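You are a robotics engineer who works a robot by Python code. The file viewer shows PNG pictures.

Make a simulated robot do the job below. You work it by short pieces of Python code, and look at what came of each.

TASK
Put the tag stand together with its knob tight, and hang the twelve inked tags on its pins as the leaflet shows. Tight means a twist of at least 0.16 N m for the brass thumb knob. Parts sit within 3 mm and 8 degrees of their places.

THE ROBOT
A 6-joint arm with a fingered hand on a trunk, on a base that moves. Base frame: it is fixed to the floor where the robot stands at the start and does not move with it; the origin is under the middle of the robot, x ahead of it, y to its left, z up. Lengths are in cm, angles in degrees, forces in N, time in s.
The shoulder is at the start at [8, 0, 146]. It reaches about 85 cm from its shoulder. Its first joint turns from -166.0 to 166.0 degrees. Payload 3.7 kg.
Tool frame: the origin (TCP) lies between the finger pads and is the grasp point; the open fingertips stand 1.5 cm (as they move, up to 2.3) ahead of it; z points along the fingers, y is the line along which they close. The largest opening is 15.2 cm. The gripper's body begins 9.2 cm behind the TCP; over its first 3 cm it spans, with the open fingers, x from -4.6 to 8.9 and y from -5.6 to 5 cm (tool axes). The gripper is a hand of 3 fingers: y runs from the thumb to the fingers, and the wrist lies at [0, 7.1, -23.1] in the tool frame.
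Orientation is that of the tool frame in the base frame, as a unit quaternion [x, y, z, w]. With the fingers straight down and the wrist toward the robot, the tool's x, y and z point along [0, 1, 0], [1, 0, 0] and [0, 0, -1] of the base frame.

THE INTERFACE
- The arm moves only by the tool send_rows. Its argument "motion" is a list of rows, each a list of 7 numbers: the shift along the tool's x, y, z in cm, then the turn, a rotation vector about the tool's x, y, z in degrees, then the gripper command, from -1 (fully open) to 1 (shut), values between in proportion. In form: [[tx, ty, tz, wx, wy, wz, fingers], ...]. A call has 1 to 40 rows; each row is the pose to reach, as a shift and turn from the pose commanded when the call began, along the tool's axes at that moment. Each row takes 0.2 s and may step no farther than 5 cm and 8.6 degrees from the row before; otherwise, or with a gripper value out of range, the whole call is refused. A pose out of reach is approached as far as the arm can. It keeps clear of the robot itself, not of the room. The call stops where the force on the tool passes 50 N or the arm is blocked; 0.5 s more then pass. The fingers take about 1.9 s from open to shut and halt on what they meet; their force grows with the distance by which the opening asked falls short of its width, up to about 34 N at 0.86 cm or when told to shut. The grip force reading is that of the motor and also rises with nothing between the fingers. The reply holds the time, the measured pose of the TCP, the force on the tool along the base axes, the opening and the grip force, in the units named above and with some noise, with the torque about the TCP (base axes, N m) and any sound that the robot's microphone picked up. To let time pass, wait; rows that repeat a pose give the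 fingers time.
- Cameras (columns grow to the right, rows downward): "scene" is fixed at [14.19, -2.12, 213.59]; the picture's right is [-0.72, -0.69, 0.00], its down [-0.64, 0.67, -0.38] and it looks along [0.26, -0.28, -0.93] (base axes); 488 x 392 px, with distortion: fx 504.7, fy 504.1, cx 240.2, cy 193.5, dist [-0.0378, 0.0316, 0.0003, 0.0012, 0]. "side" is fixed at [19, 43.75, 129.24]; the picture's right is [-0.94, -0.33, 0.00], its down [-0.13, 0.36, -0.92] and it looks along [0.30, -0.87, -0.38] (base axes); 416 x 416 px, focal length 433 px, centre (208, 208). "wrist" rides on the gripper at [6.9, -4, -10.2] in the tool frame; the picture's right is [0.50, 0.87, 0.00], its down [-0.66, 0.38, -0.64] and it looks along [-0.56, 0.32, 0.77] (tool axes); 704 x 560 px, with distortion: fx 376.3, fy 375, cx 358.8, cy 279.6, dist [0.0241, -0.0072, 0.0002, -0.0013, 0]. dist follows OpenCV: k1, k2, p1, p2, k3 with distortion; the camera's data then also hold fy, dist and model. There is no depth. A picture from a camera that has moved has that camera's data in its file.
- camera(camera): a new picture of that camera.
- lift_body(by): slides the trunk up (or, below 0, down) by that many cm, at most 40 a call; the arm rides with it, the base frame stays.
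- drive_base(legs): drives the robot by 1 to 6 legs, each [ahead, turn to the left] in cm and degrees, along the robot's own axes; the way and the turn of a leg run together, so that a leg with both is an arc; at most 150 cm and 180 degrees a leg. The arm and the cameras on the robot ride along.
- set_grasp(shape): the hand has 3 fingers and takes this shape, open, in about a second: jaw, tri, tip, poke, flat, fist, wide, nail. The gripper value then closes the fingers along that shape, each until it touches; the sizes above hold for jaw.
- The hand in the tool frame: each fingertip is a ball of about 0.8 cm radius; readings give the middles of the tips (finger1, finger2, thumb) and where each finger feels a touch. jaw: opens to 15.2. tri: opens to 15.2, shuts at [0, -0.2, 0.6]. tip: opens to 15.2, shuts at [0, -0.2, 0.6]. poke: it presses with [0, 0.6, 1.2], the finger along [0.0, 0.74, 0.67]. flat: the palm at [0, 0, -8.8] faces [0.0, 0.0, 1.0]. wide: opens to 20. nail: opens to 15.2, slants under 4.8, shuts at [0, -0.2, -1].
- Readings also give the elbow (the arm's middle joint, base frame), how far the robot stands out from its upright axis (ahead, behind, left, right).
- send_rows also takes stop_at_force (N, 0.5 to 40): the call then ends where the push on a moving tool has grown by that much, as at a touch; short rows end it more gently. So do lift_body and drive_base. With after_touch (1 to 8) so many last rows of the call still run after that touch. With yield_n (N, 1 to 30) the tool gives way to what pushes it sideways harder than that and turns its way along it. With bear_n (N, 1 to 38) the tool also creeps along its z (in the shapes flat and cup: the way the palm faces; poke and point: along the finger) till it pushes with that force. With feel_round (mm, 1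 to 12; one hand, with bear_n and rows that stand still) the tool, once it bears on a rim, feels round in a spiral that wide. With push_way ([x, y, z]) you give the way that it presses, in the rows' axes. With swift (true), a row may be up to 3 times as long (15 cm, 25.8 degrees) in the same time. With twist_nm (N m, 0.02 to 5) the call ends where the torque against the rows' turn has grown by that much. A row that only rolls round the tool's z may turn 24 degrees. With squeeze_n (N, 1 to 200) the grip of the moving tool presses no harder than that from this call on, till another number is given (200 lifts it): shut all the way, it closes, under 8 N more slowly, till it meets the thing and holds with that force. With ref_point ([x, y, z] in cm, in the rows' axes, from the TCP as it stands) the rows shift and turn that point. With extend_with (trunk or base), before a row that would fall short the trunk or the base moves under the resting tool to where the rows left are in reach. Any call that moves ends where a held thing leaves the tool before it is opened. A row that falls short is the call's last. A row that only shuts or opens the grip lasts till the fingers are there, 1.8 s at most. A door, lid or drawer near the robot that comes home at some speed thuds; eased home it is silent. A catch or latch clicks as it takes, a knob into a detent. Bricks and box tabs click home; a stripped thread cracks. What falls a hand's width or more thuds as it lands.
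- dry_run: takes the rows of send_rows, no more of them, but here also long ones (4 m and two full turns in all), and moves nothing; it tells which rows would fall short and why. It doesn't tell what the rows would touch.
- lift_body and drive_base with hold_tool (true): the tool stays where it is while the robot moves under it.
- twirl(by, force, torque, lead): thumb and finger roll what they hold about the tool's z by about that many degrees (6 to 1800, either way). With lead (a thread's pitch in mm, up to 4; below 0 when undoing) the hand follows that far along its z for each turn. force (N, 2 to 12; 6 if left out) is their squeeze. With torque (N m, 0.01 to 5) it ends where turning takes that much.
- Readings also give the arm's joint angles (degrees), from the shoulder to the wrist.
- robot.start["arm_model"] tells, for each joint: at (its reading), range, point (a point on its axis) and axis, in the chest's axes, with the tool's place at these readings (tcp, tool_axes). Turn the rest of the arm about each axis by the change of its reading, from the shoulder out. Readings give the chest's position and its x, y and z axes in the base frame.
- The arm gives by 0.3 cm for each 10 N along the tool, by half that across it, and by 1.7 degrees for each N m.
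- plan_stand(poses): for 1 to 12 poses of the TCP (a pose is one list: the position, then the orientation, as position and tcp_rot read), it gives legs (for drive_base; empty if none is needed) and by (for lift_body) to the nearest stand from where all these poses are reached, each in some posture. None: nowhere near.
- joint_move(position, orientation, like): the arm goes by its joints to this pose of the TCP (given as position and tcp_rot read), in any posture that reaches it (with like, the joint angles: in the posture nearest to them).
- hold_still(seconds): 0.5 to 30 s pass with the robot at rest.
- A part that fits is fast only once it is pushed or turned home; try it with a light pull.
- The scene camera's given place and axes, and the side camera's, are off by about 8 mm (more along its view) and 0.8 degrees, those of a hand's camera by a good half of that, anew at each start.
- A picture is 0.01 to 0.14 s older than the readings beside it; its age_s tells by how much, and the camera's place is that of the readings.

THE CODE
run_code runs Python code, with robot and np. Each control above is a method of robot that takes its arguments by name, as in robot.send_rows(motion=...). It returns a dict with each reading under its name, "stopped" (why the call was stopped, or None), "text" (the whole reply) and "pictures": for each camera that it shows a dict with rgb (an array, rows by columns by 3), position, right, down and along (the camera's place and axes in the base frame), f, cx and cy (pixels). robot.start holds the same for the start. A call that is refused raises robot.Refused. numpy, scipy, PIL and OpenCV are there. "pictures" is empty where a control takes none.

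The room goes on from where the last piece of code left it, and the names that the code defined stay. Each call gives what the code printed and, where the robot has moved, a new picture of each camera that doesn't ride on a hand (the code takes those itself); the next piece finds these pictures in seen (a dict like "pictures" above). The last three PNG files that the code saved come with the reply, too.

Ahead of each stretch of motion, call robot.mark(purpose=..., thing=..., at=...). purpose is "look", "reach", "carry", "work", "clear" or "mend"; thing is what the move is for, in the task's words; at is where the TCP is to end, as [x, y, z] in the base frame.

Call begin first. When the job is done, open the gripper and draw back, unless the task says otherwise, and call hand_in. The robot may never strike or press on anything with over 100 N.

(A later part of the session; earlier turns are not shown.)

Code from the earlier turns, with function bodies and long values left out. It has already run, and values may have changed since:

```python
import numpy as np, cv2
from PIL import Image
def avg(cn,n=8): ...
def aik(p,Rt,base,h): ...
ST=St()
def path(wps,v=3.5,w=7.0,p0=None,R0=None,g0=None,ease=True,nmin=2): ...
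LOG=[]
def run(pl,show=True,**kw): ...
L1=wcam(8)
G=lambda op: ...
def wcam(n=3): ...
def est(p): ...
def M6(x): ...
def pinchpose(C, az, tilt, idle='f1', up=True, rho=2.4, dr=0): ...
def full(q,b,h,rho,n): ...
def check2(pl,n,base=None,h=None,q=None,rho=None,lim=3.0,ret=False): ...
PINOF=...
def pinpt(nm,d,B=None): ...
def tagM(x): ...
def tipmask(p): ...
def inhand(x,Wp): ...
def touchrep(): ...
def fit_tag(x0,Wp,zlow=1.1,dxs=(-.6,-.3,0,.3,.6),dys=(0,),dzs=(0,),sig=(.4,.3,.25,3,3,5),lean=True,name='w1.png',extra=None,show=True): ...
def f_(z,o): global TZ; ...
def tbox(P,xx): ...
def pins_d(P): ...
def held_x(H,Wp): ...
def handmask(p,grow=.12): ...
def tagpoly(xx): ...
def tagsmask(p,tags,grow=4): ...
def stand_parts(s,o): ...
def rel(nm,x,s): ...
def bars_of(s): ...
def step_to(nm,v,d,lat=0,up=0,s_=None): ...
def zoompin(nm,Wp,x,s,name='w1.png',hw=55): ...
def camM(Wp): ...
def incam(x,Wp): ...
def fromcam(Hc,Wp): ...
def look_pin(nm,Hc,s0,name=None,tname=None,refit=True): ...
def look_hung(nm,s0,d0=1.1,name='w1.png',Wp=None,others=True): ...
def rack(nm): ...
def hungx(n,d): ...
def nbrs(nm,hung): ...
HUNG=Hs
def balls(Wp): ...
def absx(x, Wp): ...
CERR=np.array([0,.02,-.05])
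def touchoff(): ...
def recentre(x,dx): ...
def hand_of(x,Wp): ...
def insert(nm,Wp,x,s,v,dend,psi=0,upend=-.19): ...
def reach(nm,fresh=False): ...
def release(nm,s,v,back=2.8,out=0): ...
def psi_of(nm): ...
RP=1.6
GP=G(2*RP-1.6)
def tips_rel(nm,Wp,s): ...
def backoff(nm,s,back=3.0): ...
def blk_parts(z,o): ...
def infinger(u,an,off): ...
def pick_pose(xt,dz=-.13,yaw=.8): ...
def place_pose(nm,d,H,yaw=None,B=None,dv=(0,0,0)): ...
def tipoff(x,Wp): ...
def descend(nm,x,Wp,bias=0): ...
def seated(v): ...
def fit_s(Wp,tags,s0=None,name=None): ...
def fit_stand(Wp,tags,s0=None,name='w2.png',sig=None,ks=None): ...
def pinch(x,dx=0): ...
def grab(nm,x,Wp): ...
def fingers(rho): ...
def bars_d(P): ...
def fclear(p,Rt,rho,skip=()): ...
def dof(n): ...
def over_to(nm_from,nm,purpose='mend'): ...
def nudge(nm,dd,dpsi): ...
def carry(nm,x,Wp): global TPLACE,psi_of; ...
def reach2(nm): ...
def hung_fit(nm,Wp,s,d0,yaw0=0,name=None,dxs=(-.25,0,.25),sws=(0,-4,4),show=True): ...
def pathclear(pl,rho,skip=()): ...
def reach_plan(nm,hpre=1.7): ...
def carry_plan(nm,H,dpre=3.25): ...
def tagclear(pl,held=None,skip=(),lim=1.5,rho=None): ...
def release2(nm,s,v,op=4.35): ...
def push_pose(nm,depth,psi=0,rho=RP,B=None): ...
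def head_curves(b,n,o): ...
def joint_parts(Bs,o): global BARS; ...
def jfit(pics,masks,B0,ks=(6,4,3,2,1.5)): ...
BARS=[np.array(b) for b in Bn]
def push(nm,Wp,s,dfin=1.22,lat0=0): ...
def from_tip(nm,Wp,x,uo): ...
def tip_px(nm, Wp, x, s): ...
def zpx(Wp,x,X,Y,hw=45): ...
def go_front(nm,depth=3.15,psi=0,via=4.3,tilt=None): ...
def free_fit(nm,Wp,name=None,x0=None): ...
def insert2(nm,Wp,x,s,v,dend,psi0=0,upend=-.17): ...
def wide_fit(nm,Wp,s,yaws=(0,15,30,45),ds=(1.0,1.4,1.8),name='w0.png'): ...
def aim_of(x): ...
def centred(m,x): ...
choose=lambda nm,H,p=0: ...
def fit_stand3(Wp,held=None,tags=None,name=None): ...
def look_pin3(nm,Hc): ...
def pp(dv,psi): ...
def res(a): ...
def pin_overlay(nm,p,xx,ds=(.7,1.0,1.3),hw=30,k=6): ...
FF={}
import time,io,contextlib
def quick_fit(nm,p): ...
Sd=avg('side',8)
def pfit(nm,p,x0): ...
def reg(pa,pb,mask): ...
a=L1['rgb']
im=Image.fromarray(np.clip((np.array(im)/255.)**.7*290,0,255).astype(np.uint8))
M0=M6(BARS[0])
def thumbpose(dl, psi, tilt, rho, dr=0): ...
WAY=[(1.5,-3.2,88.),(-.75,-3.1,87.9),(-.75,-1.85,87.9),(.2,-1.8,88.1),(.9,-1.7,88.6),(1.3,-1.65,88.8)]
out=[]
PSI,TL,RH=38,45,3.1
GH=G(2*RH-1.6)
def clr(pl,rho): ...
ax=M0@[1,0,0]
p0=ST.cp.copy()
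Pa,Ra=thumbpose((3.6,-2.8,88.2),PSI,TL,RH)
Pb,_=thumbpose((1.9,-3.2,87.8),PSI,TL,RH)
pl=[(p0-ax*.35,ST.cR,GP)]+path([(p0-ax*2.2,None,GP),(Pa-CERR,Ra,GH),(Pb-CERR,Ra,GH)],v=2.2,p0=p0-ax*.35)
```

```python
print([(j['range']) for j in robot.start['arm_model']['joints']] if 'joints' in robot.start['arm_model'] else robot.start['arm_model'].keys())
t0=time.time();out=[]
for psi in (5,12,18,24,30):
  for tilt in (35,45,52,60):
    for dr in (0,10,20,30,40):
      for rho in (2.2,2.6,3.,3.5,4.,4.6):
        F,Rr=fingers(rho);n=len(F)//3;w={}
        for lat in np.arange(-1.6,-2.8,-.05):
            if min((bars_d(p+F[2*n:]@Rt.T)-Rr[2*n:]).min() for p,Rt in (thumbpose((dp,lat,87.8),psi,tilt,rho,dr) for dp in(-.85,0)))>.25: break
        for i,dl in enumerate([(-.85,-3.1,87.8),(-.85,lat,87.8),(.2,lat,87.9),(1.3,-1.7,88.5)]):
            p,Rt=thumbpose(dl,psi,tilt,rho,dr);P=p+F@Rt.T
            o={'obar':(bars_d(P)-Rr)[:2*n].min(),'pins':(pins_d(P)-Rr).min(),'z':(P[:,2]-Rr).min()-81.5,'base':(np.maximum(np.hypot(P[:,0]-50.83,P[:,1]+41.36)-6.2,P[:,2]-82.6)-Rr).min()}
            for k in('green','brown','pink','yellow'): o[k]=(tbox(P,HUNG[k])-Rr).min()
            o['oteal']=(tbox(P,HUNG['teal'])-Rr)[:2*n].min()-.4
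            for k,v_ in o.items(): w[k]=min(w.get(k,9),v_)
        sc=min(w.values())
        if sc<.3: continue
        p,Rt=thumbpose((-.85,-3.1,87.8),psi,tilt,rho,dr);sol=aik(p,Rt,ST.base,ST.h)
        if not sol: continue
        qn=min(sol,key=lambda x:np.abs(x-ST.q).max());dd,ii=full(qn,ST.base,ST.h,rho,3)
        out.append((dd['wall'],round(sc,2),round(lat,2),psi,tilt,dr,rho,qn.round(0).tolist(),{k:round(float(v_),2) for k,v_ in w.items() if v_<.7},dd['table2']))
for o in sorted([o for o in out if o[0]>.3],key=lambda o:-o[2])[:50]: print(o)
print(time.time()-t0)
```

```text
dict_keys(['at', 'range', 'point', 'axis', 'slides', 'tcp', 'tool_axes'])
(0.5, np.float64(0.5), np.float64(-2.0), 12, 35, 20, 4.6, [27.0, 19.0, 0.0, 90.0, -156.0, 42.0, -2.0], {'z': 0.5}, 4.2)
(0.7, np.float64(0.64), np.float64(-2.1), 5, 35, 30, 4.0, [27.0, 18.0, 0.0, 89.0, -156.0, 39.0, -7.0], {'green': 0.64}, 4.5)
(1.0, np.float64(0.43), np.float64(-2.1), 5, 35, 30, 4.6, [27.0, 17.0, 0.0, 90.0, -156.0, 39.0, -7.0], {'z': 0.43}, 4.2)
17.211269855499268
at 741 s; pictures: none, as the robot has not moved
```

```python
print(robot.start['arm_model']['range'])
for psi,tilt,dr,rho in ((0,45,0,2.6),(12,45,0,4),(20,45,0,3.5),(20,45,20,3),(20,35,0,3),(20,25,0,3)):
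    p,Rt=thumbpose((-.85,-2.4,87.8),psi,tilt,rho,dr);sol=aik(p,Rt,ST.base,ST.h);qn=min(sol,key=lambda x:np.abs(x-ST.q).max());dd,ii=full(qn,ST.base,ST.h,rho,3);print(psi,tilt,dr,rho,qn.round(0),dd['wall'],ii['wall'])
out=[]
for psi in (-10,0,8,16):
  for tilt in (35,45,55):
    for dr in (-20,-10,0,10,20,30,40):
      for rho in (2.2,2.6,3.,3.5,4.,4.6,5.3):
        F,Rr=fingers(rho);n=len(F)//3;w={}
        for i,dl in enumerate([(-.6,-.1,91.8),(-.6,-.1,91.3),(.55,-.1,91.2)]):
            p,Rt=thumbpose(dl,psi,tilt,rho,dr);P=p+F@Rt.T
            o={'obar':(bars_d(P)-Rr)[:2*n].min(),'tbar':(bars_d(P)-Rr)[2*n+3:].min(),'pins':(pins_d(P)-Rr)[:2*n].min()}
            for k in('green','brown','pink','yellow'): o[k]=(tbox(P,HUNG[k])-Rr)[:2*n].min()
            o['oteal']=(tbox(P,HUNG['teal'])-Rr)[:2*n].min()-.4
            for k,v_ in o.items(): w[k]=min(w.get(k,9),v_)
            tb=(tbox(P,HUNG['brown'])-Rr)[2*n:].min()
        sc=min(w.values())
        if sc<.35: continue
        p,Rt=thumbpose((-.6,-.1,91.3),psi,tilt,rho,dr);sol=aik(p,Rt,ST.base,ST.h)
        if not sol: continue
        qn=min(sol,key=lambda x:np.abs(x-ST.q).max());dd,ii=full(qn,ST.base,ST.h,rho,3)
        out.append((dd['wall'],round(sc,2),round(tb,2),psi,tilt,dr,rho,qn.round(0).tolist(),{k:round(float(v_),2) for k,v_ in w.items() if v_<.7}))
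for o in sorted([o for o in out if o[0]>1],key=lambda o:-o[2])[:40]: print(o)
```

```text
[[-164.0, 164.0], [-66.0, 124.0], [0.0, 0.0], [2.0, 147.0], [-164.0, 164.0], [-115.0, 55.0], [-172.0, 172.0]]
0 45 0 2.6 [  18.   17.    0.   91.  -22.  -38. -118.] 3.8 19
12 45 0 4 [  24.   16.    0.   91.    6.  -35. -146.] 2.5 19
20 45 0 3.5 [  28.   19.    0.   87.   26.  -38. -166.] 0.5 20
20 45 20 3 [  33.   20.    0.   81. -124.   38.  -28.] -1.1 20
20 35 0 3 [  26.   23.    0.   88.   14.  -48. -161.] 0.4 19
20 25 0 3 [  23.   28.    0.   86.    4.  -58. -159.] 0.8 19
(3.2, np.float64(0.38), np.float64(0.06), 8, 35, 30, 4.0, [24.0, 18.0, 0.0, 98.0, -158.0, 47.0, -3.0], {'pins': 0.38})
(3.5, np.float64(1.19), np.float64(0.06), 8, 35, 30, 4.6, [25.0, 17.0, 0.0, 99.0, -158.0, 47.0, -3.0], {})
(3.8, np.float64(1.14), np.float64(0.06), 8, 35, 30, 5.3, [25.0, 16.0, 0.0, 100.0, -158.0, 46.0, -3.0], {})
(2.5, np.float64(0.56), np.float64(0.06), 16, 35, 20, 4.0, [26.0, 19.0, 0.0, 97.0, -156.0, 50.0, 0.0], {'pins': 0.56})
(2.8, np.float64(1.08), np.float64(0.06), 16, 35, 20, 4.6, [26.0, 18.0, 0.0, 98.0, -156.0, 50.0, 0.0], {})
(3.2, np.float64(0.94), np.float64(0.06), 16, 35, 20, 5.3, [26.0, 17.0, 0.0, 99.0, -156.0, 50.0, 0.0], {})
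(2.0, np.float64(0.53), np.float64(0.06), 16, 35, 30, 4.0, [28.0, 20.0, 0.0, 94.0, -144.0, 51.0, -17.0], {'pins': 0.53})
(2.2, np.float64(1.24), np.float64(0.06), 16, 35, 30, 4.6, [29.0, 19.0, 0.0, 95.0, -144.0, 51.0, -17.0], {})
(2.4, np.float64(1.24), np.float64(0.06), 16, 35, 30, 5.3, [29.0, 18.0, 0.0, 96.0, -144.0, 51.0, -17.0], {})
(2.3, np.float64(0.54), np.float64(0.06), 16, 45, 20, 4.0, [28.0, 15.0, 0.0, 95.0, -142.0, 39.0, -9.0], {'pins': 0.54})
(2.6, np.float64(0.84), np.float64(0.06), 16, 45, 20, 4.6, [28.0, 14.0, 0.0, 95.0, -142.0, 38.0, -9.0], {})
(3.0, np.float64(0.59), np.float64(0.06), 16, 45, 20, 5.3, [28.0, 13.0, 0.0, 96.0, -141.0, 38.0, -9.0], {'pins': 0.59})
(1.8, np.float64(0.36), np.float64(0.06), 16, 45, 30, 4.0, [31.0, 16.0, 0.0, 91.0, -128.0, 41.0, -29.0], {'pins': 0.36})
(2.0, np.float64(1.25), np.float64(0.06), 16, 45, 30, 4.6, [31.0, 15.0, 0.0, 92.0, -127.0, 41.0, -29.0], {})
(2.2, np.float64(1.25), np.float64(0.06), 16, 45, 30, 5.3, [31.0, 14.0, 0.0, 93.0, -126.0, 41.0, -30.0], {})
(6.0, np.float64(0.36), np.float64(0.06), 16, 55, -10, 5.3, [22.0, 11.0, 0.0, 100.0, 5.0, -36.0, -132.0], {'pink': 0.36})
(2.2, np.float64(0.49), np.float64(0.06), 16, 55, 20, 4.0, [30.0, 13.0, 0.0, 89.0, -118.0, 29.0, -28.0], {'pins': 0.54, 'green': 0.49})
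(2.5, np.float64(0.58), np.float64(0.06), 16, 55, 20, 4.6, [30.0, 12.0, 0.0, 90.0, -117.0, 29.0, -29.0], {'pins': 0.58})
(1.6, np.float64(0.36), np.float64(0.06), 16, 55, 30, 4.0, [32.0, 14.0, 0.0, 85.0, -103.0, 34.0, -50.0], {'pins': 0.36})
(1.8, np.float64(1.18), np.float64(0.06), 16, 55, 30, 4.6, [32.0, 13.0, 0.0, 86.0, -102.0, 34.0, -51.0], {})
(2.1, np.float64(1.18), np.float64(0.06), 16, 55, 30, 5.3, [32.0, 12.0, 0.0, 86.0, -101.0, 34.0, -53.0], {})
(3.1, np.float64(0.38), np.float64(0.05), 8, 45, 30, 4.0, [26.0, 13.0, 0.0, 96.0, -144.0, 33.0, -13.0], {'pins': 0.38, 'green': 0.68})
(3.4, np.float64(0.95), np.float64(0.05), 8, 45, 30, 4.6, [26.0, 12.0, 0.0, 96.0, -144.0, 33.0, -14.0], {})
(3.7, np.float64(0.96), np.float64(0.05), 8, 45, 30, 5.3, [26.0, 11.0, 0.0, 97.0, -143.0, 33.0, -14.0], {})
(3.3, np.float64(0.76), np.float64(0.04), 8, 55, 30, 4.6, [28.0, 10.0, 0.0, 90.0, -113.0, 23.0, -41.0], {})
(3.6, np.float64(0.89), np.float64(0.04), 8, 55, 30, 5.3, [27.0, 9.0, 0.0, 90.0, -111.0, 22.0, -43.0], {})
(1.4, np.float64(0.51), np.float64(0.03), 16, 35, 40, 2.2, [30.0, 24.0, 0.0, 89.0, -135.0, 53.0, -31.0], {'pins': 0.51, 'green': 0.51, 'oteal': 0.6})
(1.6, np.float64(0.48), np.float64(0.03), 16, 35, 40, 3.5, [31.0, 22.0, 0.0, 91.0, -134.0, 53.0, -32.0], {'pins': 0.48})
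(1.7, np.float64(0.96), np.float64(0.03), 16, 35, 40, 4.0, [31.0, 21.0, 0.0, 91.0, -133.0, 54.0, -32.0], {})
(1.8, np.float64(1.02), np.float64(0.03), 16, 35, 40, 4.6, [31.0, 20.0, 0.0, 92.0, -133.0, 54.0, -33.0], {})
(1.9, np.float64(1.12), np.float64(0.03), 16, 35, 40, 5.3, [32.0, 19.0, 0.0, 93.0, -133.0, 54.0, -33.0], {})
(4.2, np.float64(0.82), np.float64(0.02), 0, 35, 40, 4.6, [23.0, 15.0, 0.0, 100.0, -161.0, 44.0, -6.0], {})
(4.4, np.float64(0.9), np.float64(0.02), 0, 35, 40, 5.3, [23.0, 14.0, 0.0, 101.0, -161.0, 43.0, -6.0], {})
(2.7, np.float64(0.53), np.float64(0.02), 8, 35, 40, 4.0, [27.0, 18.0, 0.0, 96.0, -146.0, 48.0, -20.0], {'pins': 0.53})
(2.9, np.float64(0.92), np.float64(0.02), 8, 35, 40, 4.6, [27.0, 17.0, 0.0, 97.0, -145.0, 48.0, -21.0], {})
(3.1, np.float64(1.02), np.float64(0.02), 8, 35, 40, 5.3, [28.0, 16.0, 0.0, 98.0, -145.0, 48.0, -21.0], {})
(1.4, np.float64(0.88), np.float64(0.02), 16, 45, 40, 4.0, [33.0, 18.0, 0.0, 88.0, -116.0, 45.0, -46.0], {})
(1.5, np.float64(1.29), np.float64(0.02), 16, 45, 40, 4.6, [33.0, 17.0, 0.0, 88.0, -116.0, 46.0, -47.0], {})
(1.6, np.float64(1.29), np.float64(0.02), 16, 45, 40, 5.3, [34.0, 16.0, 0.0, 88.0, -115.0, 46.0, -48.0], {})
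(1.2, np.float64(0.89), np.float64(0.02), 16, 55, 40, 4.0, [34.0, 16.0, 0.0, 81.0, -93.0, 42.0, -67.0], {})
at 741 s; pictures: none, as the robot has not moved
```

```python
def hookpose(dl,psi,tilt,rho,dr=0):
    # finger 2's tip ball at depth, lateral, z (relative to teal's pin root); the thumb is the idle, lower finger
    _,Rt=pinchpose([0,0,0],BARS[0][3]+psi,tilt,'th',up=False,rho=rho,dr=dr)
    S=pinpt('teal',dl[0])+M0@[0,dl[1],0];S[2]=dl[2]
    return S-Rt@[-(rho+.283)*.866,(rho+.283)*.5,.46],Rt
p,Rt=hookpose((0,-2,88),0,45,2.5);F,Rr=fingers(2.5);n=len(F)//3
print((p+F[[0,n,2*n]]@Rt.T).round(1),(p+Rt@[6.9,-4,-10.2]).round(1),(p+Rt@[0,7.1,-23.1]).round(1))
for psi,tilt,dr,rho in ((0,45,0,1.7),(20,45,0,2),(30,45,0,2),(40,45,0,2.6),(30,55,0,2.6),(40,55,0,2.6),(40,45,-20,2.6),(30,45,20,2.6)):
    p,Rt=hookpose((-.85,-2.9,87.8),psi,tilt,rho,dr);sol=aik(p,Rt,ST.base,ST.h)
    for qn in sol:
        dd,ii=full(qn,ST.base,ST.h,rho,3);print(psi,tilt,dr,rho,qn.round(0),{k:(v_,ii.get(k)) for k,v_ in dd.items() if v_<4 and k not in('bars',)})
    if not sol: print(psi,tilt,dr,'none')
```

```text
[[ 49.5 -47.3  88. ]
 [ 49.3 -52.1  88. ]
 [ 46.4 -49.6  85. ]] [ 38.3 -42.4  91.7] [ 36.8 -49.2 108.7]
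0 45 0 1.7 [  23.   38.    0.   72.    2. -105.  -26.] {'table': (3.9, 48)}
20 45 0 2 [  27.   42.    0.   64.    4. -103.  -50.] {'wall': (3.3, 15), 'table': (3.6, 48)}
30 45 0 2 [  29.   45.    0.   57.    5. -100.  -61.] {'wall': (1.2, 15), 'table': (3.6, 48)}
40 45 0 2.6 [ 30.  49.   0.  50.   5. -97. -73.] {'wall': (-0.6, 15), 'table': (3.0, 48)}
30 55 0 2.6 [ 32.  40.   0.  61.  14. -95. -64.] {'wall': (0.0, 15), 'table': (2.5, 47)}
40 55 0 2.6 [ 33.  46.   0.  49.  15. -92. -76.] {'wall': (-2.6, 15), 'table': (2.5, 47)}
40 45 -20 2.6 [  30.   56.    0.   35.   10. -101.  -58.] {'wall': (-2.0, 15), 'table': (3.8, 48)}
30 45 20 2.6 [ 28.  39.   0.  66.  -0. -91. -77.] {'wall': (2.1, 16), 'table': (2.5, 48)}
at 741 s; pictures: none, as the robot has not moved
```

```python
def over2(nm_from,nm,dep=3.3,v=2.2):
    ax=M6(BARS[PINOF[nm_from][0]])@[1,0,0];p0=ST.cp.copy();P,Rt=push_pose(nm,dep);P2,_=push_pose(nm,4.3);off=M6(BARS[PINOF[nm][0]])@[0,.12,0]
    pl=[(p0-ax*.35,ST.cR,GP)]+path([(p0-ax*2.2,None,GP),(P2-CERR+off,Rt,GP),(P-CERR+off,Rt,GP)],v=v,p0=p0-ax*.35)
    w=[fclear(a,b,RP+.05,skip=(nm_from,)) for a,b,_ in pl];print(w)
    ok=check2(pl,3,lim=2.5);pathclear(pl[1:],1.7,skip=(nm_from,))
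    return pl,ok
def run_over(pl,nm):
    robot.mark(purpose='mend',thing=nm+' tag',at=pl[-1][0].round(1).tolist())
    r=run(pl,show=False);print('  stopped',r['stopped'],r.get('touch'),'err',(ST.p-ST.cp).round(2))
    Wp=wcam(3);s=fit_stand(Wp,list(HUNG.values()),name=None);tips_rel(nm,Wp,s);x,v=hung_fit(nm,Wp,s,dof(nm),0,name='w0.png');zoompin(nm,Wp,x,s,'w2.png',hw=45)
    Image.fromarray(Wp['rgb']).save('w1.png');return Wp,x,s,v
pl,ok=over2('yellow','blue');print(ok,len(pl))
```

```text
[{'pins': 0.31, 'orange': 0.51, 'green': 0.54}, {'pins': 0.52}, {}, {}, {}, {}, {}, {}, {'pins': 0.51, 'blue': 0.51}]
9 rows; qmin [  -5.    6.    0.  106.  -38.  -70. -112.] qmax [   6.   12.    0.  121.  -34.  -52. -107.] end [  -5.   12.    0.  120.  -38.  -69. -111.] 
   {'post': (2.1, 39, 0), 'bars': (-0.9, 39, 0)}
  stand clearances {'pins': (0.54, 32, 7), 'pink': (1.56, 34, 0), 'orange': (1.32, 16, 0), 'purple': (1.34, 32, 7), 'blue': (0.49, 16, 7), 'green': (1.27, 32, 0)}
True 9
at 741 s; pictures: none, as the robot has not moved
```

```python
Wp,x,s,v=run_over(pl,'blue')
for nm in ('black','grey','purple'): FF[nm,len(LOG)-1]=free_fit(nm,Wp)
```

```text
stopped None None err [ 0.11 -0.09  0.17]
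stand [-0.01, 0.04, 0.04, 0.35, 0.29, -0.02, -0.02, -0.02] [0.04, 0.05, 0.01, 0.24, 0.36, 0.4, 0.02, 0.02] (72, 573, 0.18)
  tips rel. pin root (depth, lateral, up) [[3.12, 1.4, -0.15], [3.25, -1.54, -0.05]]
blue d 1.57 lateral -0.00 up -0.30 | yaw 1.3 swing -1.0 pitch -0.5 (52, 103, 0.06)
black d 0.97 lateral -0.05 up -0.46 | yaw -0.3(±7.7) swing 2.0 pitch 0.1 (8, 103, 0.03)
grey d 1.06 lateral -0.30 up -0.23 | yaw 0.6(±3.2) swing 5.8 pitch -0.1 (28, 103, 0.07)
purple d 1.47 lateral -0.24 up -0.25 | yaw -1.6(±0.9) swing 5.5 pitch -0.3 (101, 103, 0.08)
at 743 s; pictures: scene, side, w0.png, w2.png, w1.png
```

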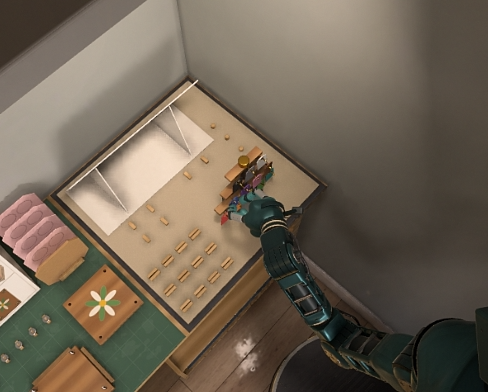

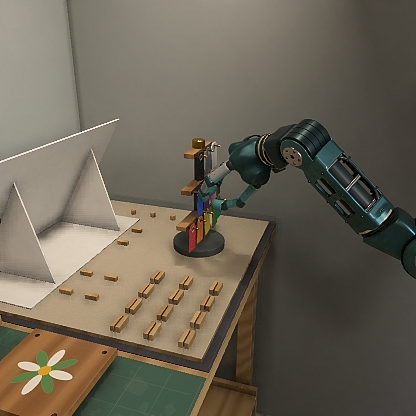

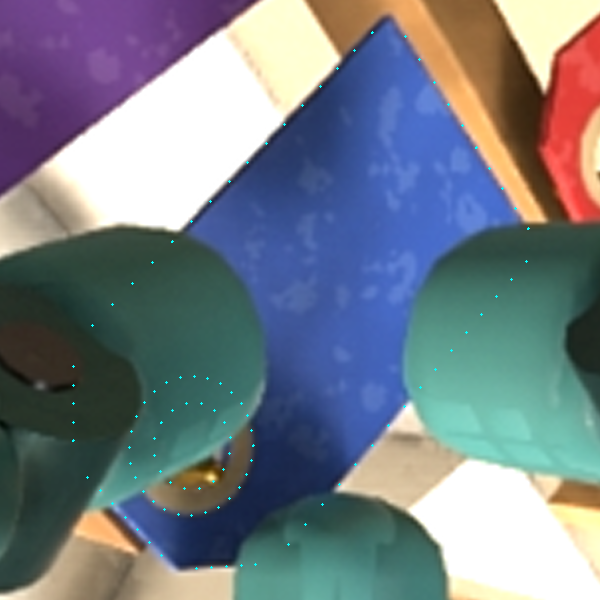

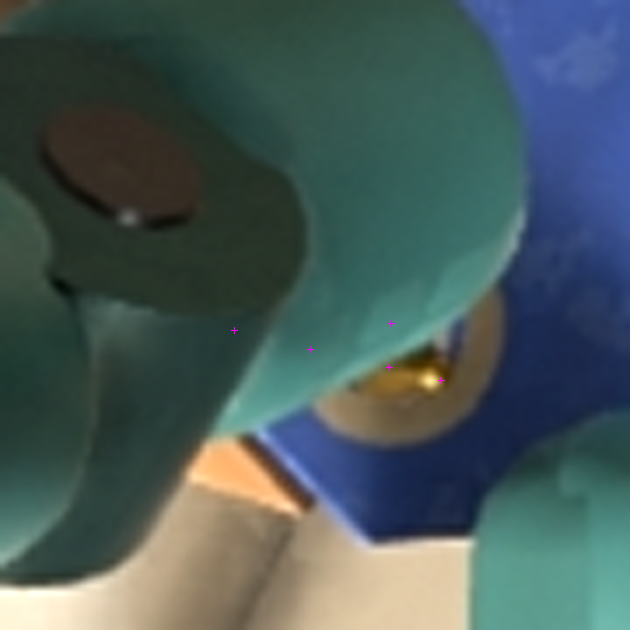

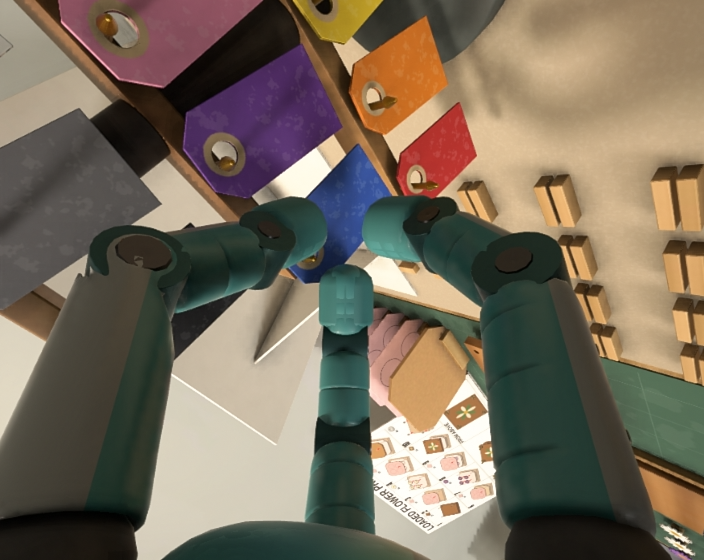

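```python
EEND=np.array([-.03,-.12,.15])
def push3(nm,Wp,s,dfin=1.22,lat=0,k=.75):
    B=BARS[PINOF[nm][0]];M=M6(B);t=tips_rel(nm,Wp,s).mean(0);rho=np.hypot(*Wp['tips'][1:,:2].T).mean()
    err=est(Wp)[0]-ST.cp;cur=np.array([-t[0],t[1],t[2]])-np.array([.354,0,.354])*(rho-RP-.03)*0
    d=np.array([-(dfin+.88),lat,-.3])-cur+M.T@(k*(err-EEND));p0=ST.cp.copy();print('  shift',d.round(2),'err',err.round(2))
    robot.mark(purpose='mend',thing=nm+' tag',at=(p0+M@d).round(1).tolist())
    r=run([(p0+M@(d*[a,b,b]),ST.cR,GP) for a,b in((.15,.8),(.38,1),(.58,1),(.75,1),(.9,1),(1,1))],show=False)
    print('  stopped',r['stopped'],r.get('touch'),'err',(ST.p-ST.cp).round(2),np.hypot(*np.array(r['fingertips'])[:,:2].T).round(2))
    oth=[xx for k_,xx in HUNG.items() if k_!=nm]
    Wp=wcam(3);s=fit_stand(Wp,oth+[hungx(nm,1.)],name=None);tips_rel(nm,Wp,s)
    x,v=hung_fit(nm,Wp,s,1.,0,name='w0.png');zoompin(nm,Wp,x,s,'w2.png',hw=45);HUNG[nm]=absx(x,Wp);Image.fromarray(Wp['rgb']).save('w1.png');return Wp,x,s,v
Wp,x,s,v=push3('blue',Wp,s,dfin=1.22,lat=.03)
```

```text
tips rel. pin root (depth, lateral, up) [[3.12, 1.4, -0.15], [3.25, -1.54, -0.05]]
  shift [ 1.15  0.13 -0.17] err [ 0.06 -0.09  0.18]
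  stopped None None err [ 0.04 -0.27  0.16] [1.68 1.65 1.79]
stand [-0.04, 0.05, -0.03, 0.31, 0.23, -0.0, -0.02, -0.01] [0.04, 0.05, 0.01, 0.24, 0.37, 0.4, 0.02, 0.02] (61, 573, 0.26)
  tips rel. pin root (depth, lateral, up) [[1.92, 1.39, -0.45], [2.05, -1.55, -0.35]]
blue d 0.96 lateral 0.07 up -0.30 | yaw -0.6 swing -2.2 pitch -5.9 (52, 103, 0.1)
at 745 s; pictures: scene, side, w0.png, w2.png, w1.png
```

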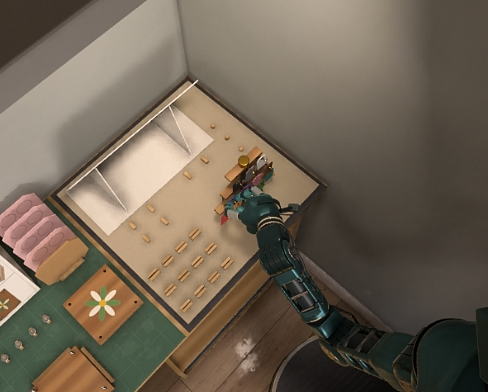

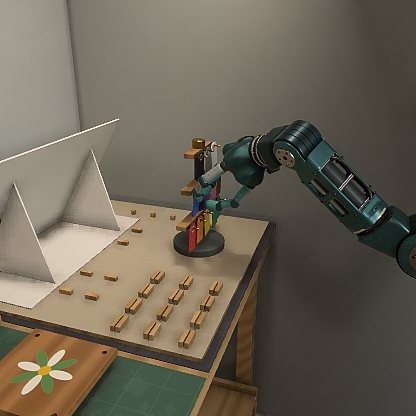

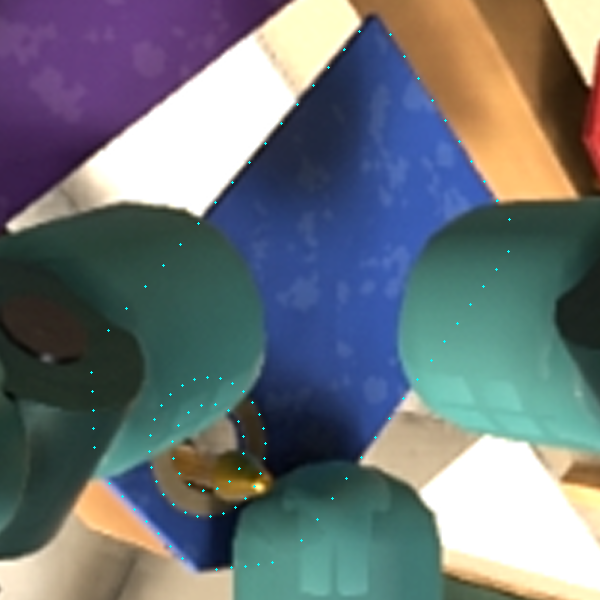

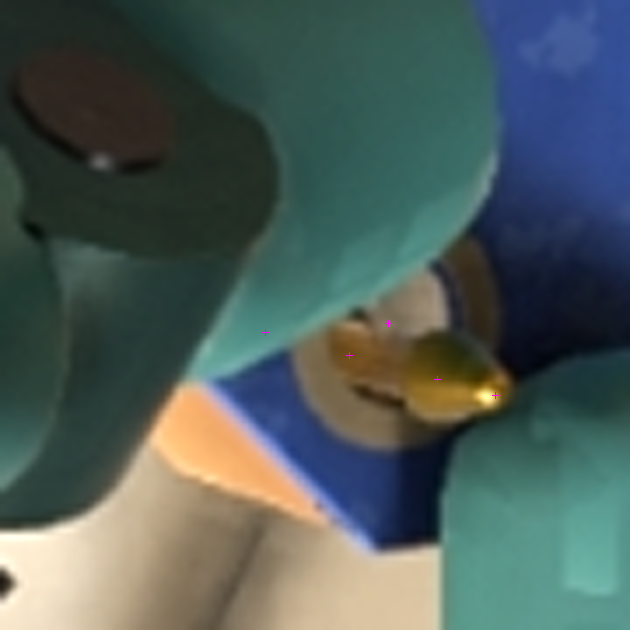

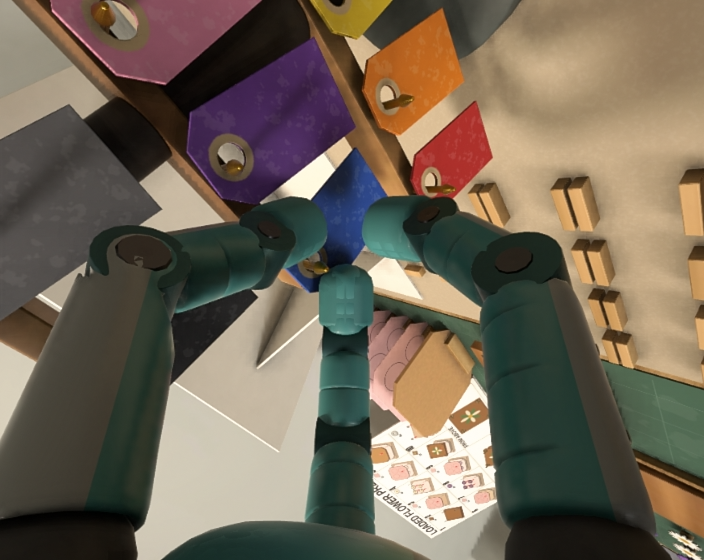

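```python
HUNG['blue'][5]=0;HUNG['purple']=FF['purple',len(LOG)-2].copy() if ('purple',len(LOG)-2) in FF else HUNG['purple']
pl,ok=over2('blue','purple',v=1.8);assert ok
Wp,x,s,v=run_over(pl,'purple')
for nm in ('blue','pink'): FF[nm,len(LOG)-1]=free_fit(nm,Wp)
```

```text
[{'pins': 0.2}, {'pins': 0.35}, {}, {}, {}, {}, {}, {'pins': 0.51}]
8 rows; qmin [  -5.   10.    0.  118.  -38.  -69. -117.] qmax [   3.   13.    0.  122.  -30.  -66. -110.] end [   3.   13.    0.  119.  -31.  -66. -116.] 
   {'bars': (-1.0, 48, 0)}
  stand clearances {'pins': (0.38, 32, 0), 'pink': (1.03, 32, 6), 'purple': (0.7, 32, 6)}
  stopped None None err [ 0.13 -0.06  0.03]
stand [0.04, 0.08, 0.08, 0.09, 0.65, 0.03, -0.02, -0.01] [0.04, 0.02, 0.01, 0.28, 0.28, 0.4, 0.02, 0.02] (73, 573, 0.23)
  tips rel. pin root (depth, lateral, up) [[3.25, 1.44, -0.39], [3.4, -1.5, -0.29]]
purple d 1.62 lateral -0.16 up -0.26 | yaw -3.1 swing 4.9 pitch -0.7 (43, 103, 0.18)
blue d 0.97 lateral 0.27 up -0.29 | yaw 2.1(±3.9) swing -1.8 pitch -0.2 (16, 103, 0.08)
pink d 1.67 lateral 0.23 up -0.17 | yaw 2.2(±0.9) swing -3.6 pitch -0.9 (92, 103, 0.19)
at 747 s; pictures: scene, side, w0.png, w2.png, w1.png
```

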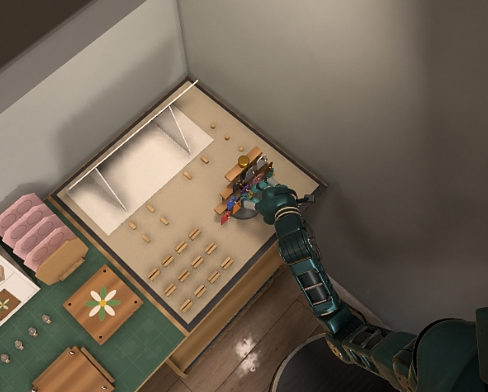

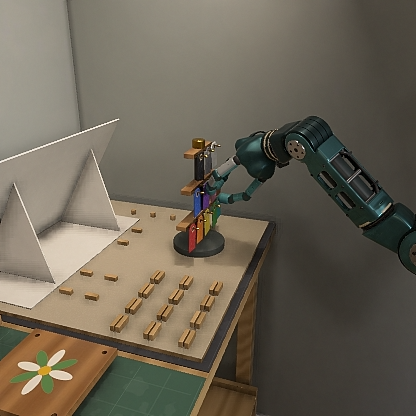

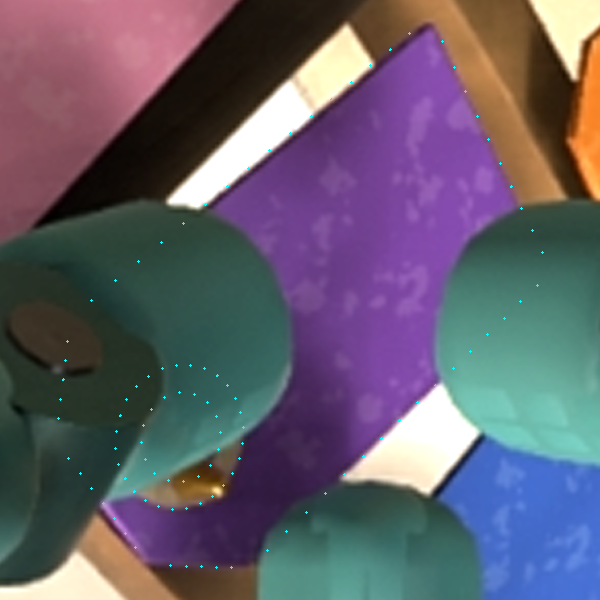

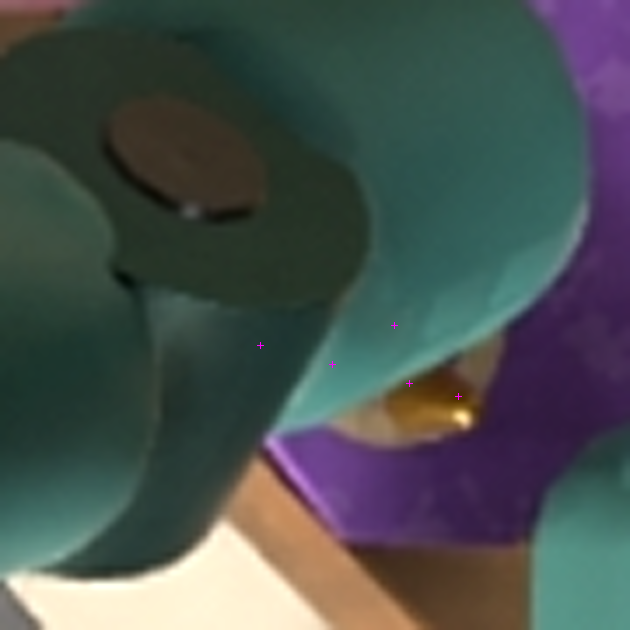

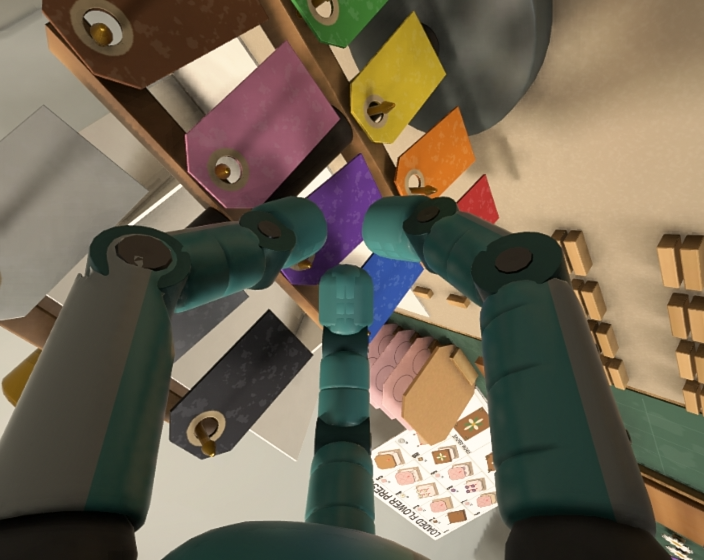

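```python
Sd2=avg('side',8)
a=np.hstack([np.array(Image.fromarray(p['rgb']).crop((178,132,234,260)).resize((448,1024),Image.BICUBIC)) for p in (Sd,Sd2)])
Image.fromarray(np.clip(a*1.4,0,255).astype(np.uint8)).save('w1.png')
ims=[];n=len(LOG)
for nm,i in (('pink',n-3),('pink',n-2),('pink',n-1),('purple',n-3),('purple',n-2),('brown',n-1),('black',n-1),('yellow',n-1),('orange',n-3),('orange',n-2),('red',n-3),('orange',n-1)):
    print(i,end=' ');xx,vv,q=quick_fit(nm,LOG[i]);FF[nm,i]=xx;print(nm,'d %.2f yaw %.1f swing %.1f'%(-vv[0],xx[3]-BARS[PINOF[nm][0]][3],xx[4]),q);ims.append(pin_overlay(nm,LOG[i],xx,ds=(.7,1.,1.3) if PINOF[nm][0]!=1 else (1.0,1.3,1.6),hw=28))
Image.fromarray(np.vstack([np.hstack(ims[i*4:i*4+4]) for i in range(3)])).save('w2.png')
```

```text
214 pink d 1.54 yaw 0.8 swing -3.9 (65, 103, 0.22)
215 pink d 1.59 yaw -0.2 swing -3.7 (51, 103, 0.34)
216 pink d 1.66 yaw 2.2 swing -3.6 (94, 103, 0.2)
214 purple d 1.47 yaw -1.7 swing 5.6 (100, 103, 0.08)
215 purple d 1.47 yaw -2.0 swing 5.3 (97, 103, 0.09)
216 brown d 1.33 yaw 1.1 swing 5.5 (67, 103, 0.11)
216 black d 1.17 yaw 1.8 swing 1.5 (63, 103, 0.06)
216 yellow d 0.93 yaw 3.2 swing -5.3 (99, 103, 0.12)
214 orange d 0.92 yaw 0.8 swing 5.9 (95, 103, 0.09)
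215 orange d 0.93 yaw 0.6 swing 5.4 (96, 103, 0.11)
214 red d 0.96 yaw 1.0 swing 5.2 (91, 103, 0.08)
216 orange d 1.08 yaw 0.6 swing 5.5 (81, 103, 0.1)
at 747 s; pictures: w1.png, w2.png
```

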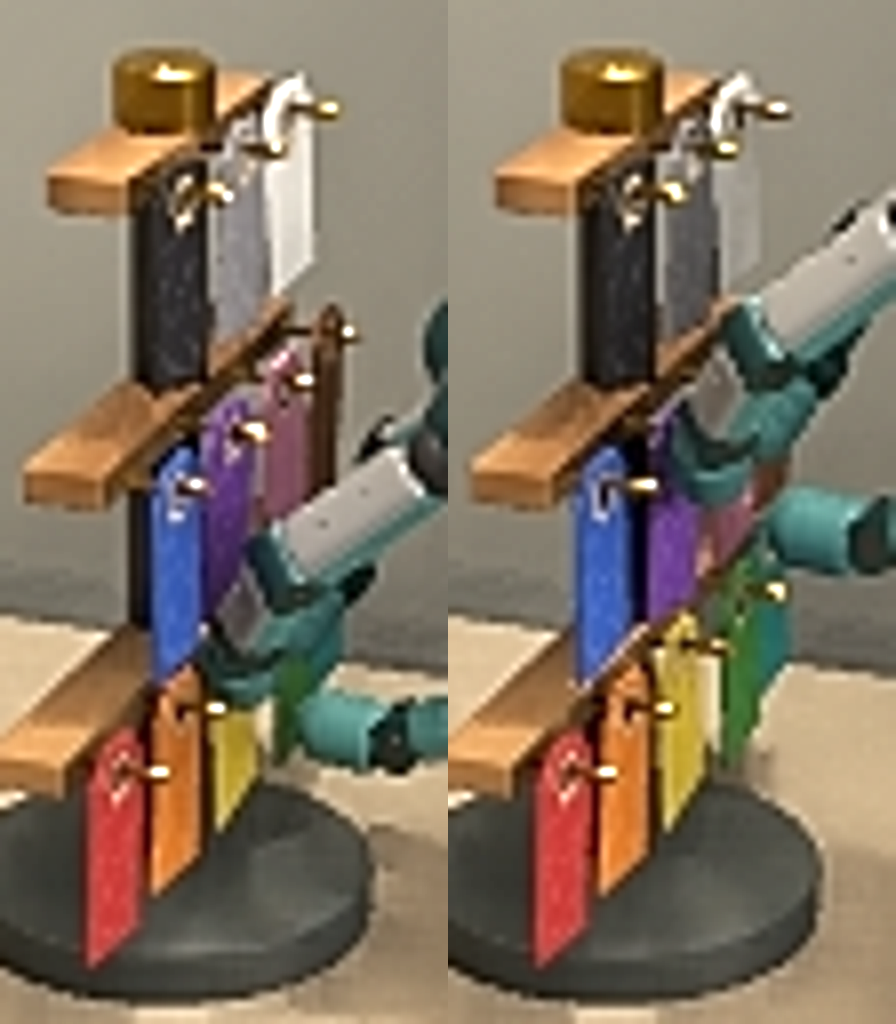

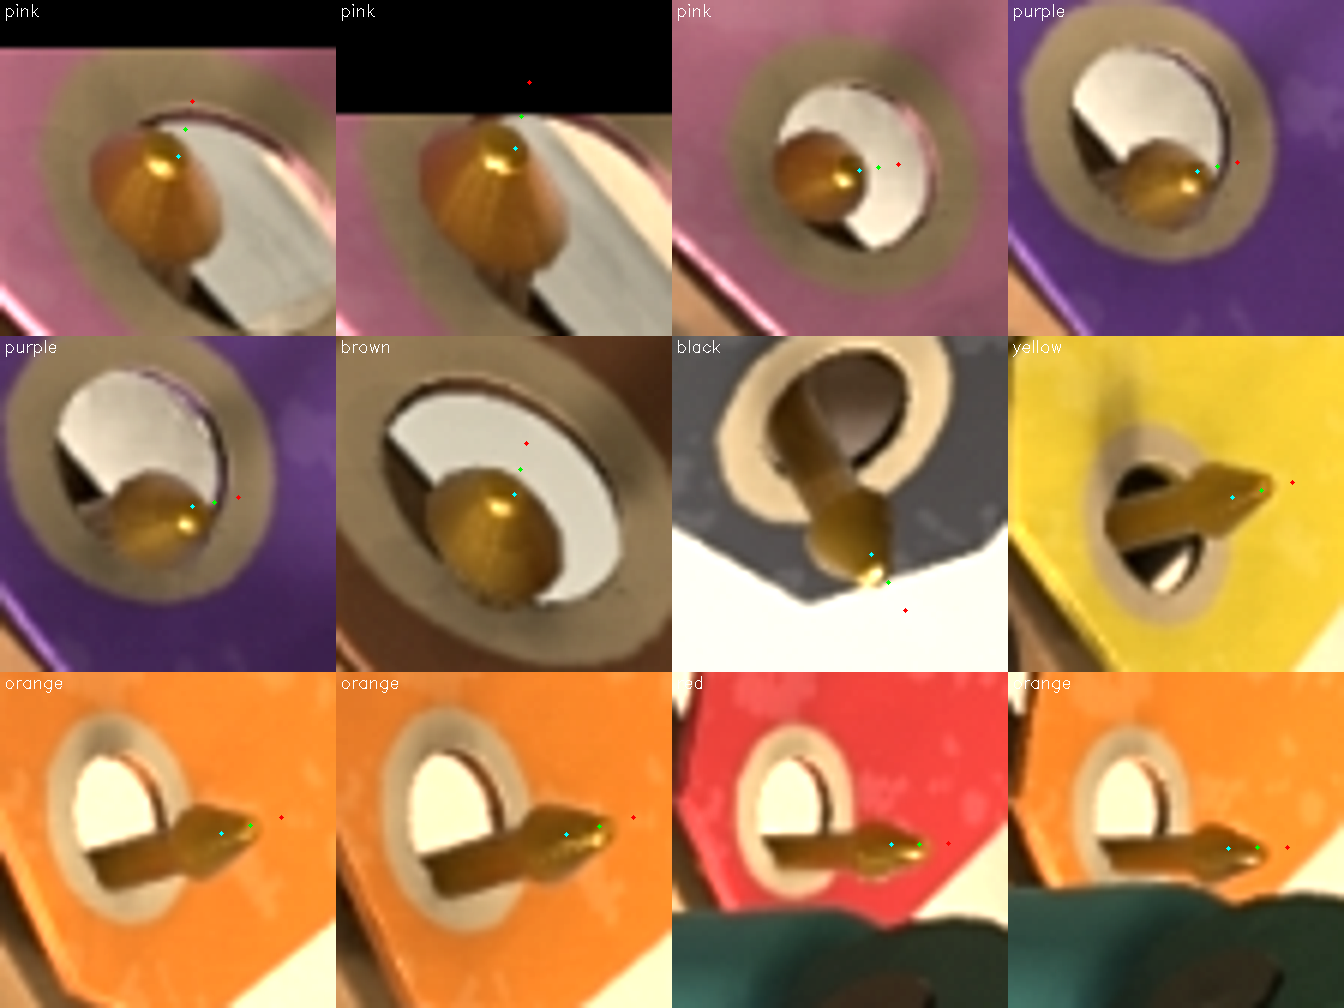

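```python
HUNG['pink']=FF['pink',n-1].copy();HUNG['brown']=FF['brown',n-1].copy();HUNG['yellow']=FF['yellow',n-1].copy()
Wp,x,s,v=push3('purple',Wp,s,dfin=1.3,lat=0.0)
```

```text
tips rel. pin root (depth, lateral, up) [[3.25, 1.44, -0.39], [3.4, -1.5, -0.29]]
  shift [ 1.18  0.08 -0.06] err [ 0.03 -0.05  0.01]
  stopped None None err [ 0.06 -0.2   0.01] [1.68 1.65 1.79]
stand [0.02, -0.0, 0.09, 0.15, 0.5, 0.03, -0.02, -0.01] [0.04, 0.02, 0.01, 0.26, 0.27, 0.4, 0.02, 0.02] (71, 573, 0.18)
  tips rel. pin root (depth, lateral, up) [[1.99, 1.47, -0.45], [2.14, -1.47, -0.35]]
purple d 1.14 lateral -0.16 up -0.25 | yaw -0.0 swing 5.6 pitch -6.5 (47, 103, 0.1)
at 748 s; pictures: scene, side, w0.png, w2.png, w1.png
```

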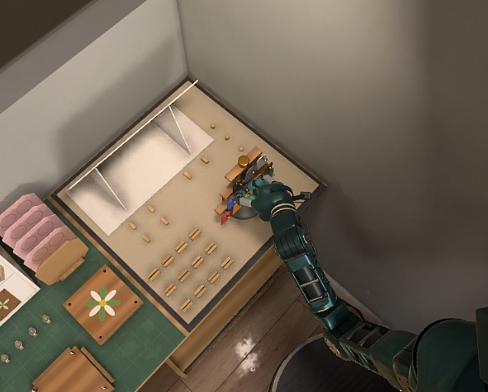

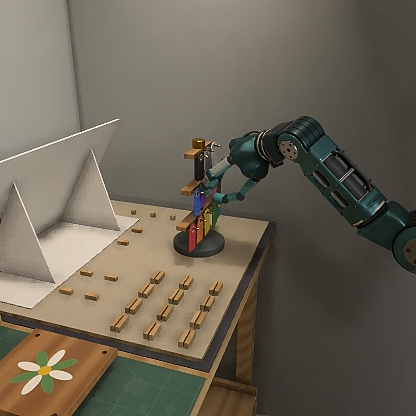

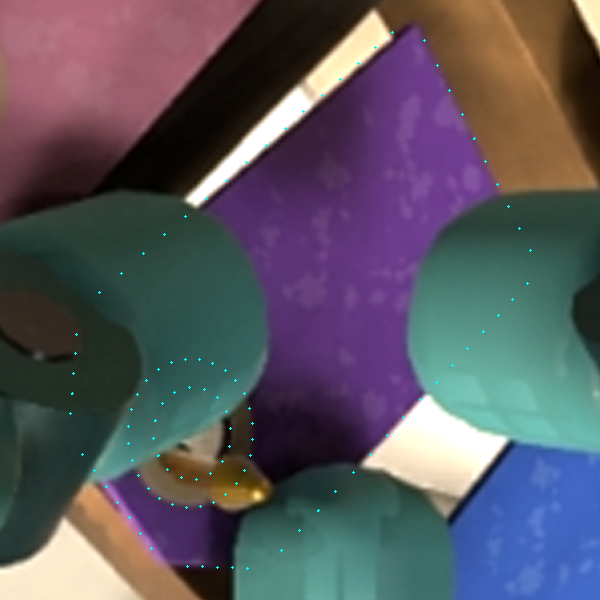

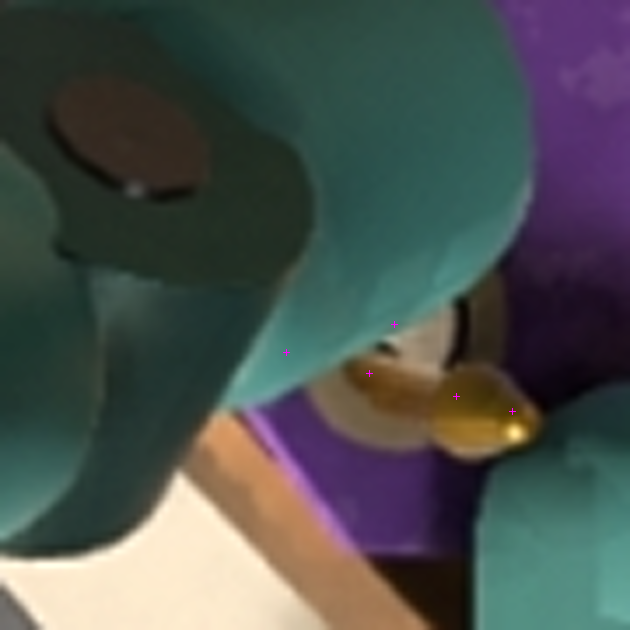

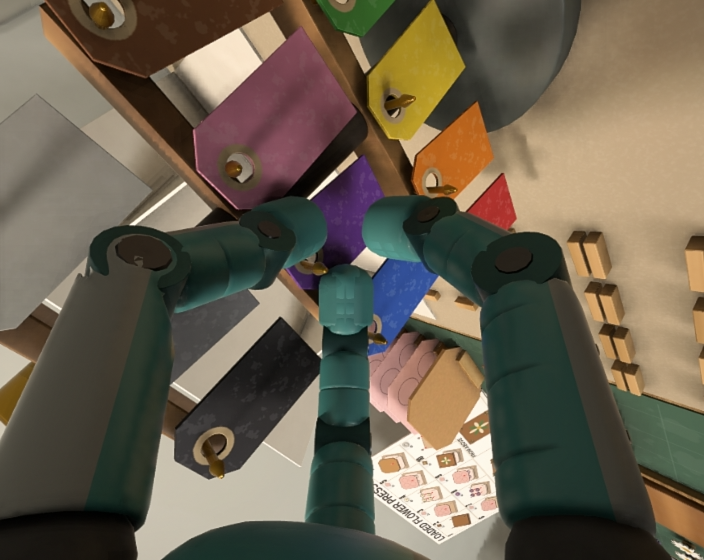

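```python
HUNG['purple'][5]=0
pl,ok=over2('purple','pink',v=1.8);assert ok
Wp,x,s,v=run_over(pl,'pink')
n=len(LOG);ims=[]
for nm in ('blue','purple','brown','grey','black','green'):
    xx,vv,q=quick_fit(nm,Wp);FF[nm,n-1]=xx;print(nm,'d %.2f yaw %.1f swing %.1f'%(-vv[0],xx[3]-BARS[PINOF[nm][0]][3],xx[4]),q);ims.append(pin_overlay(nm,Wp,xx,hw=28))
Image.fromarray(np.vstack([np.hstack(ims[i*3:i*3+3]) for i in range(2)])).save('w0.png')
```

```text
[{'pins': 0.23, 'pink': 0.15}, {'pins': 0.36}, {}, {}, {'pins': 0.59}, {}, {}, {'pins': 0.51, 'pink': 0.41}]
8 rows; qmin [   3.   11.    0.  117.  -31.  -66. -122.] qmax [  11.   14.    0.  121.  -23.  -63. -116.] end [  10.   14.    0.  117.  -23.  -63. -121.] 
   {'post': (2.1, 48, 0), 'bars': (-1.1, 39, 0)}
  stand clearances {'pins': (0.39, 32, 0), 'pink': (0.39, 16, 6), 'brown': (1.25, 32, 6), 'blue': (1.15, 16, 0)}
  stopped None None err [ 0.12 -0.24  0.26]
stand [0.01, -0.14, -0.08, 0.23, 0.02, -0.02, -0.0, -0.01] [0.05, 0.01, 0.02, 0.24, 0.35, 0.4, 0.03, 0.02] (48, 573, 0.29)
  tips rel. pin root (depth, lateral, up) [[3.17, 1.29, -0.18], [3.29, -1.65, -0.08]]
pink d 1.72 lateral 0.09 up -0.28 | yaw 3.7 swing -2.7 pitch -1.2 (50, 103, 0.1)
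blue d 0.94 yaw 0.4 swing -2.2 (92, 103, 0.13)
purple d 0.73 yaw 3.8 swing 4.4 (16, 103, 0.22)
brown d 1.38 yaw 2.2 swing 5.3 (103, 103, 0.07)
grey d 0.91 yaw 4.6 swing 4.4 (57, 103, 0.15)
black d 1.09 yaw 3.4 swing -0.1 (71, 103, 0.12)
green d 1.08 yaw 3.0 swing -5.4 (99, 103, 0.06)
at 750 s; pictures: scene, side, w2.png, w1.png, w0.png
```

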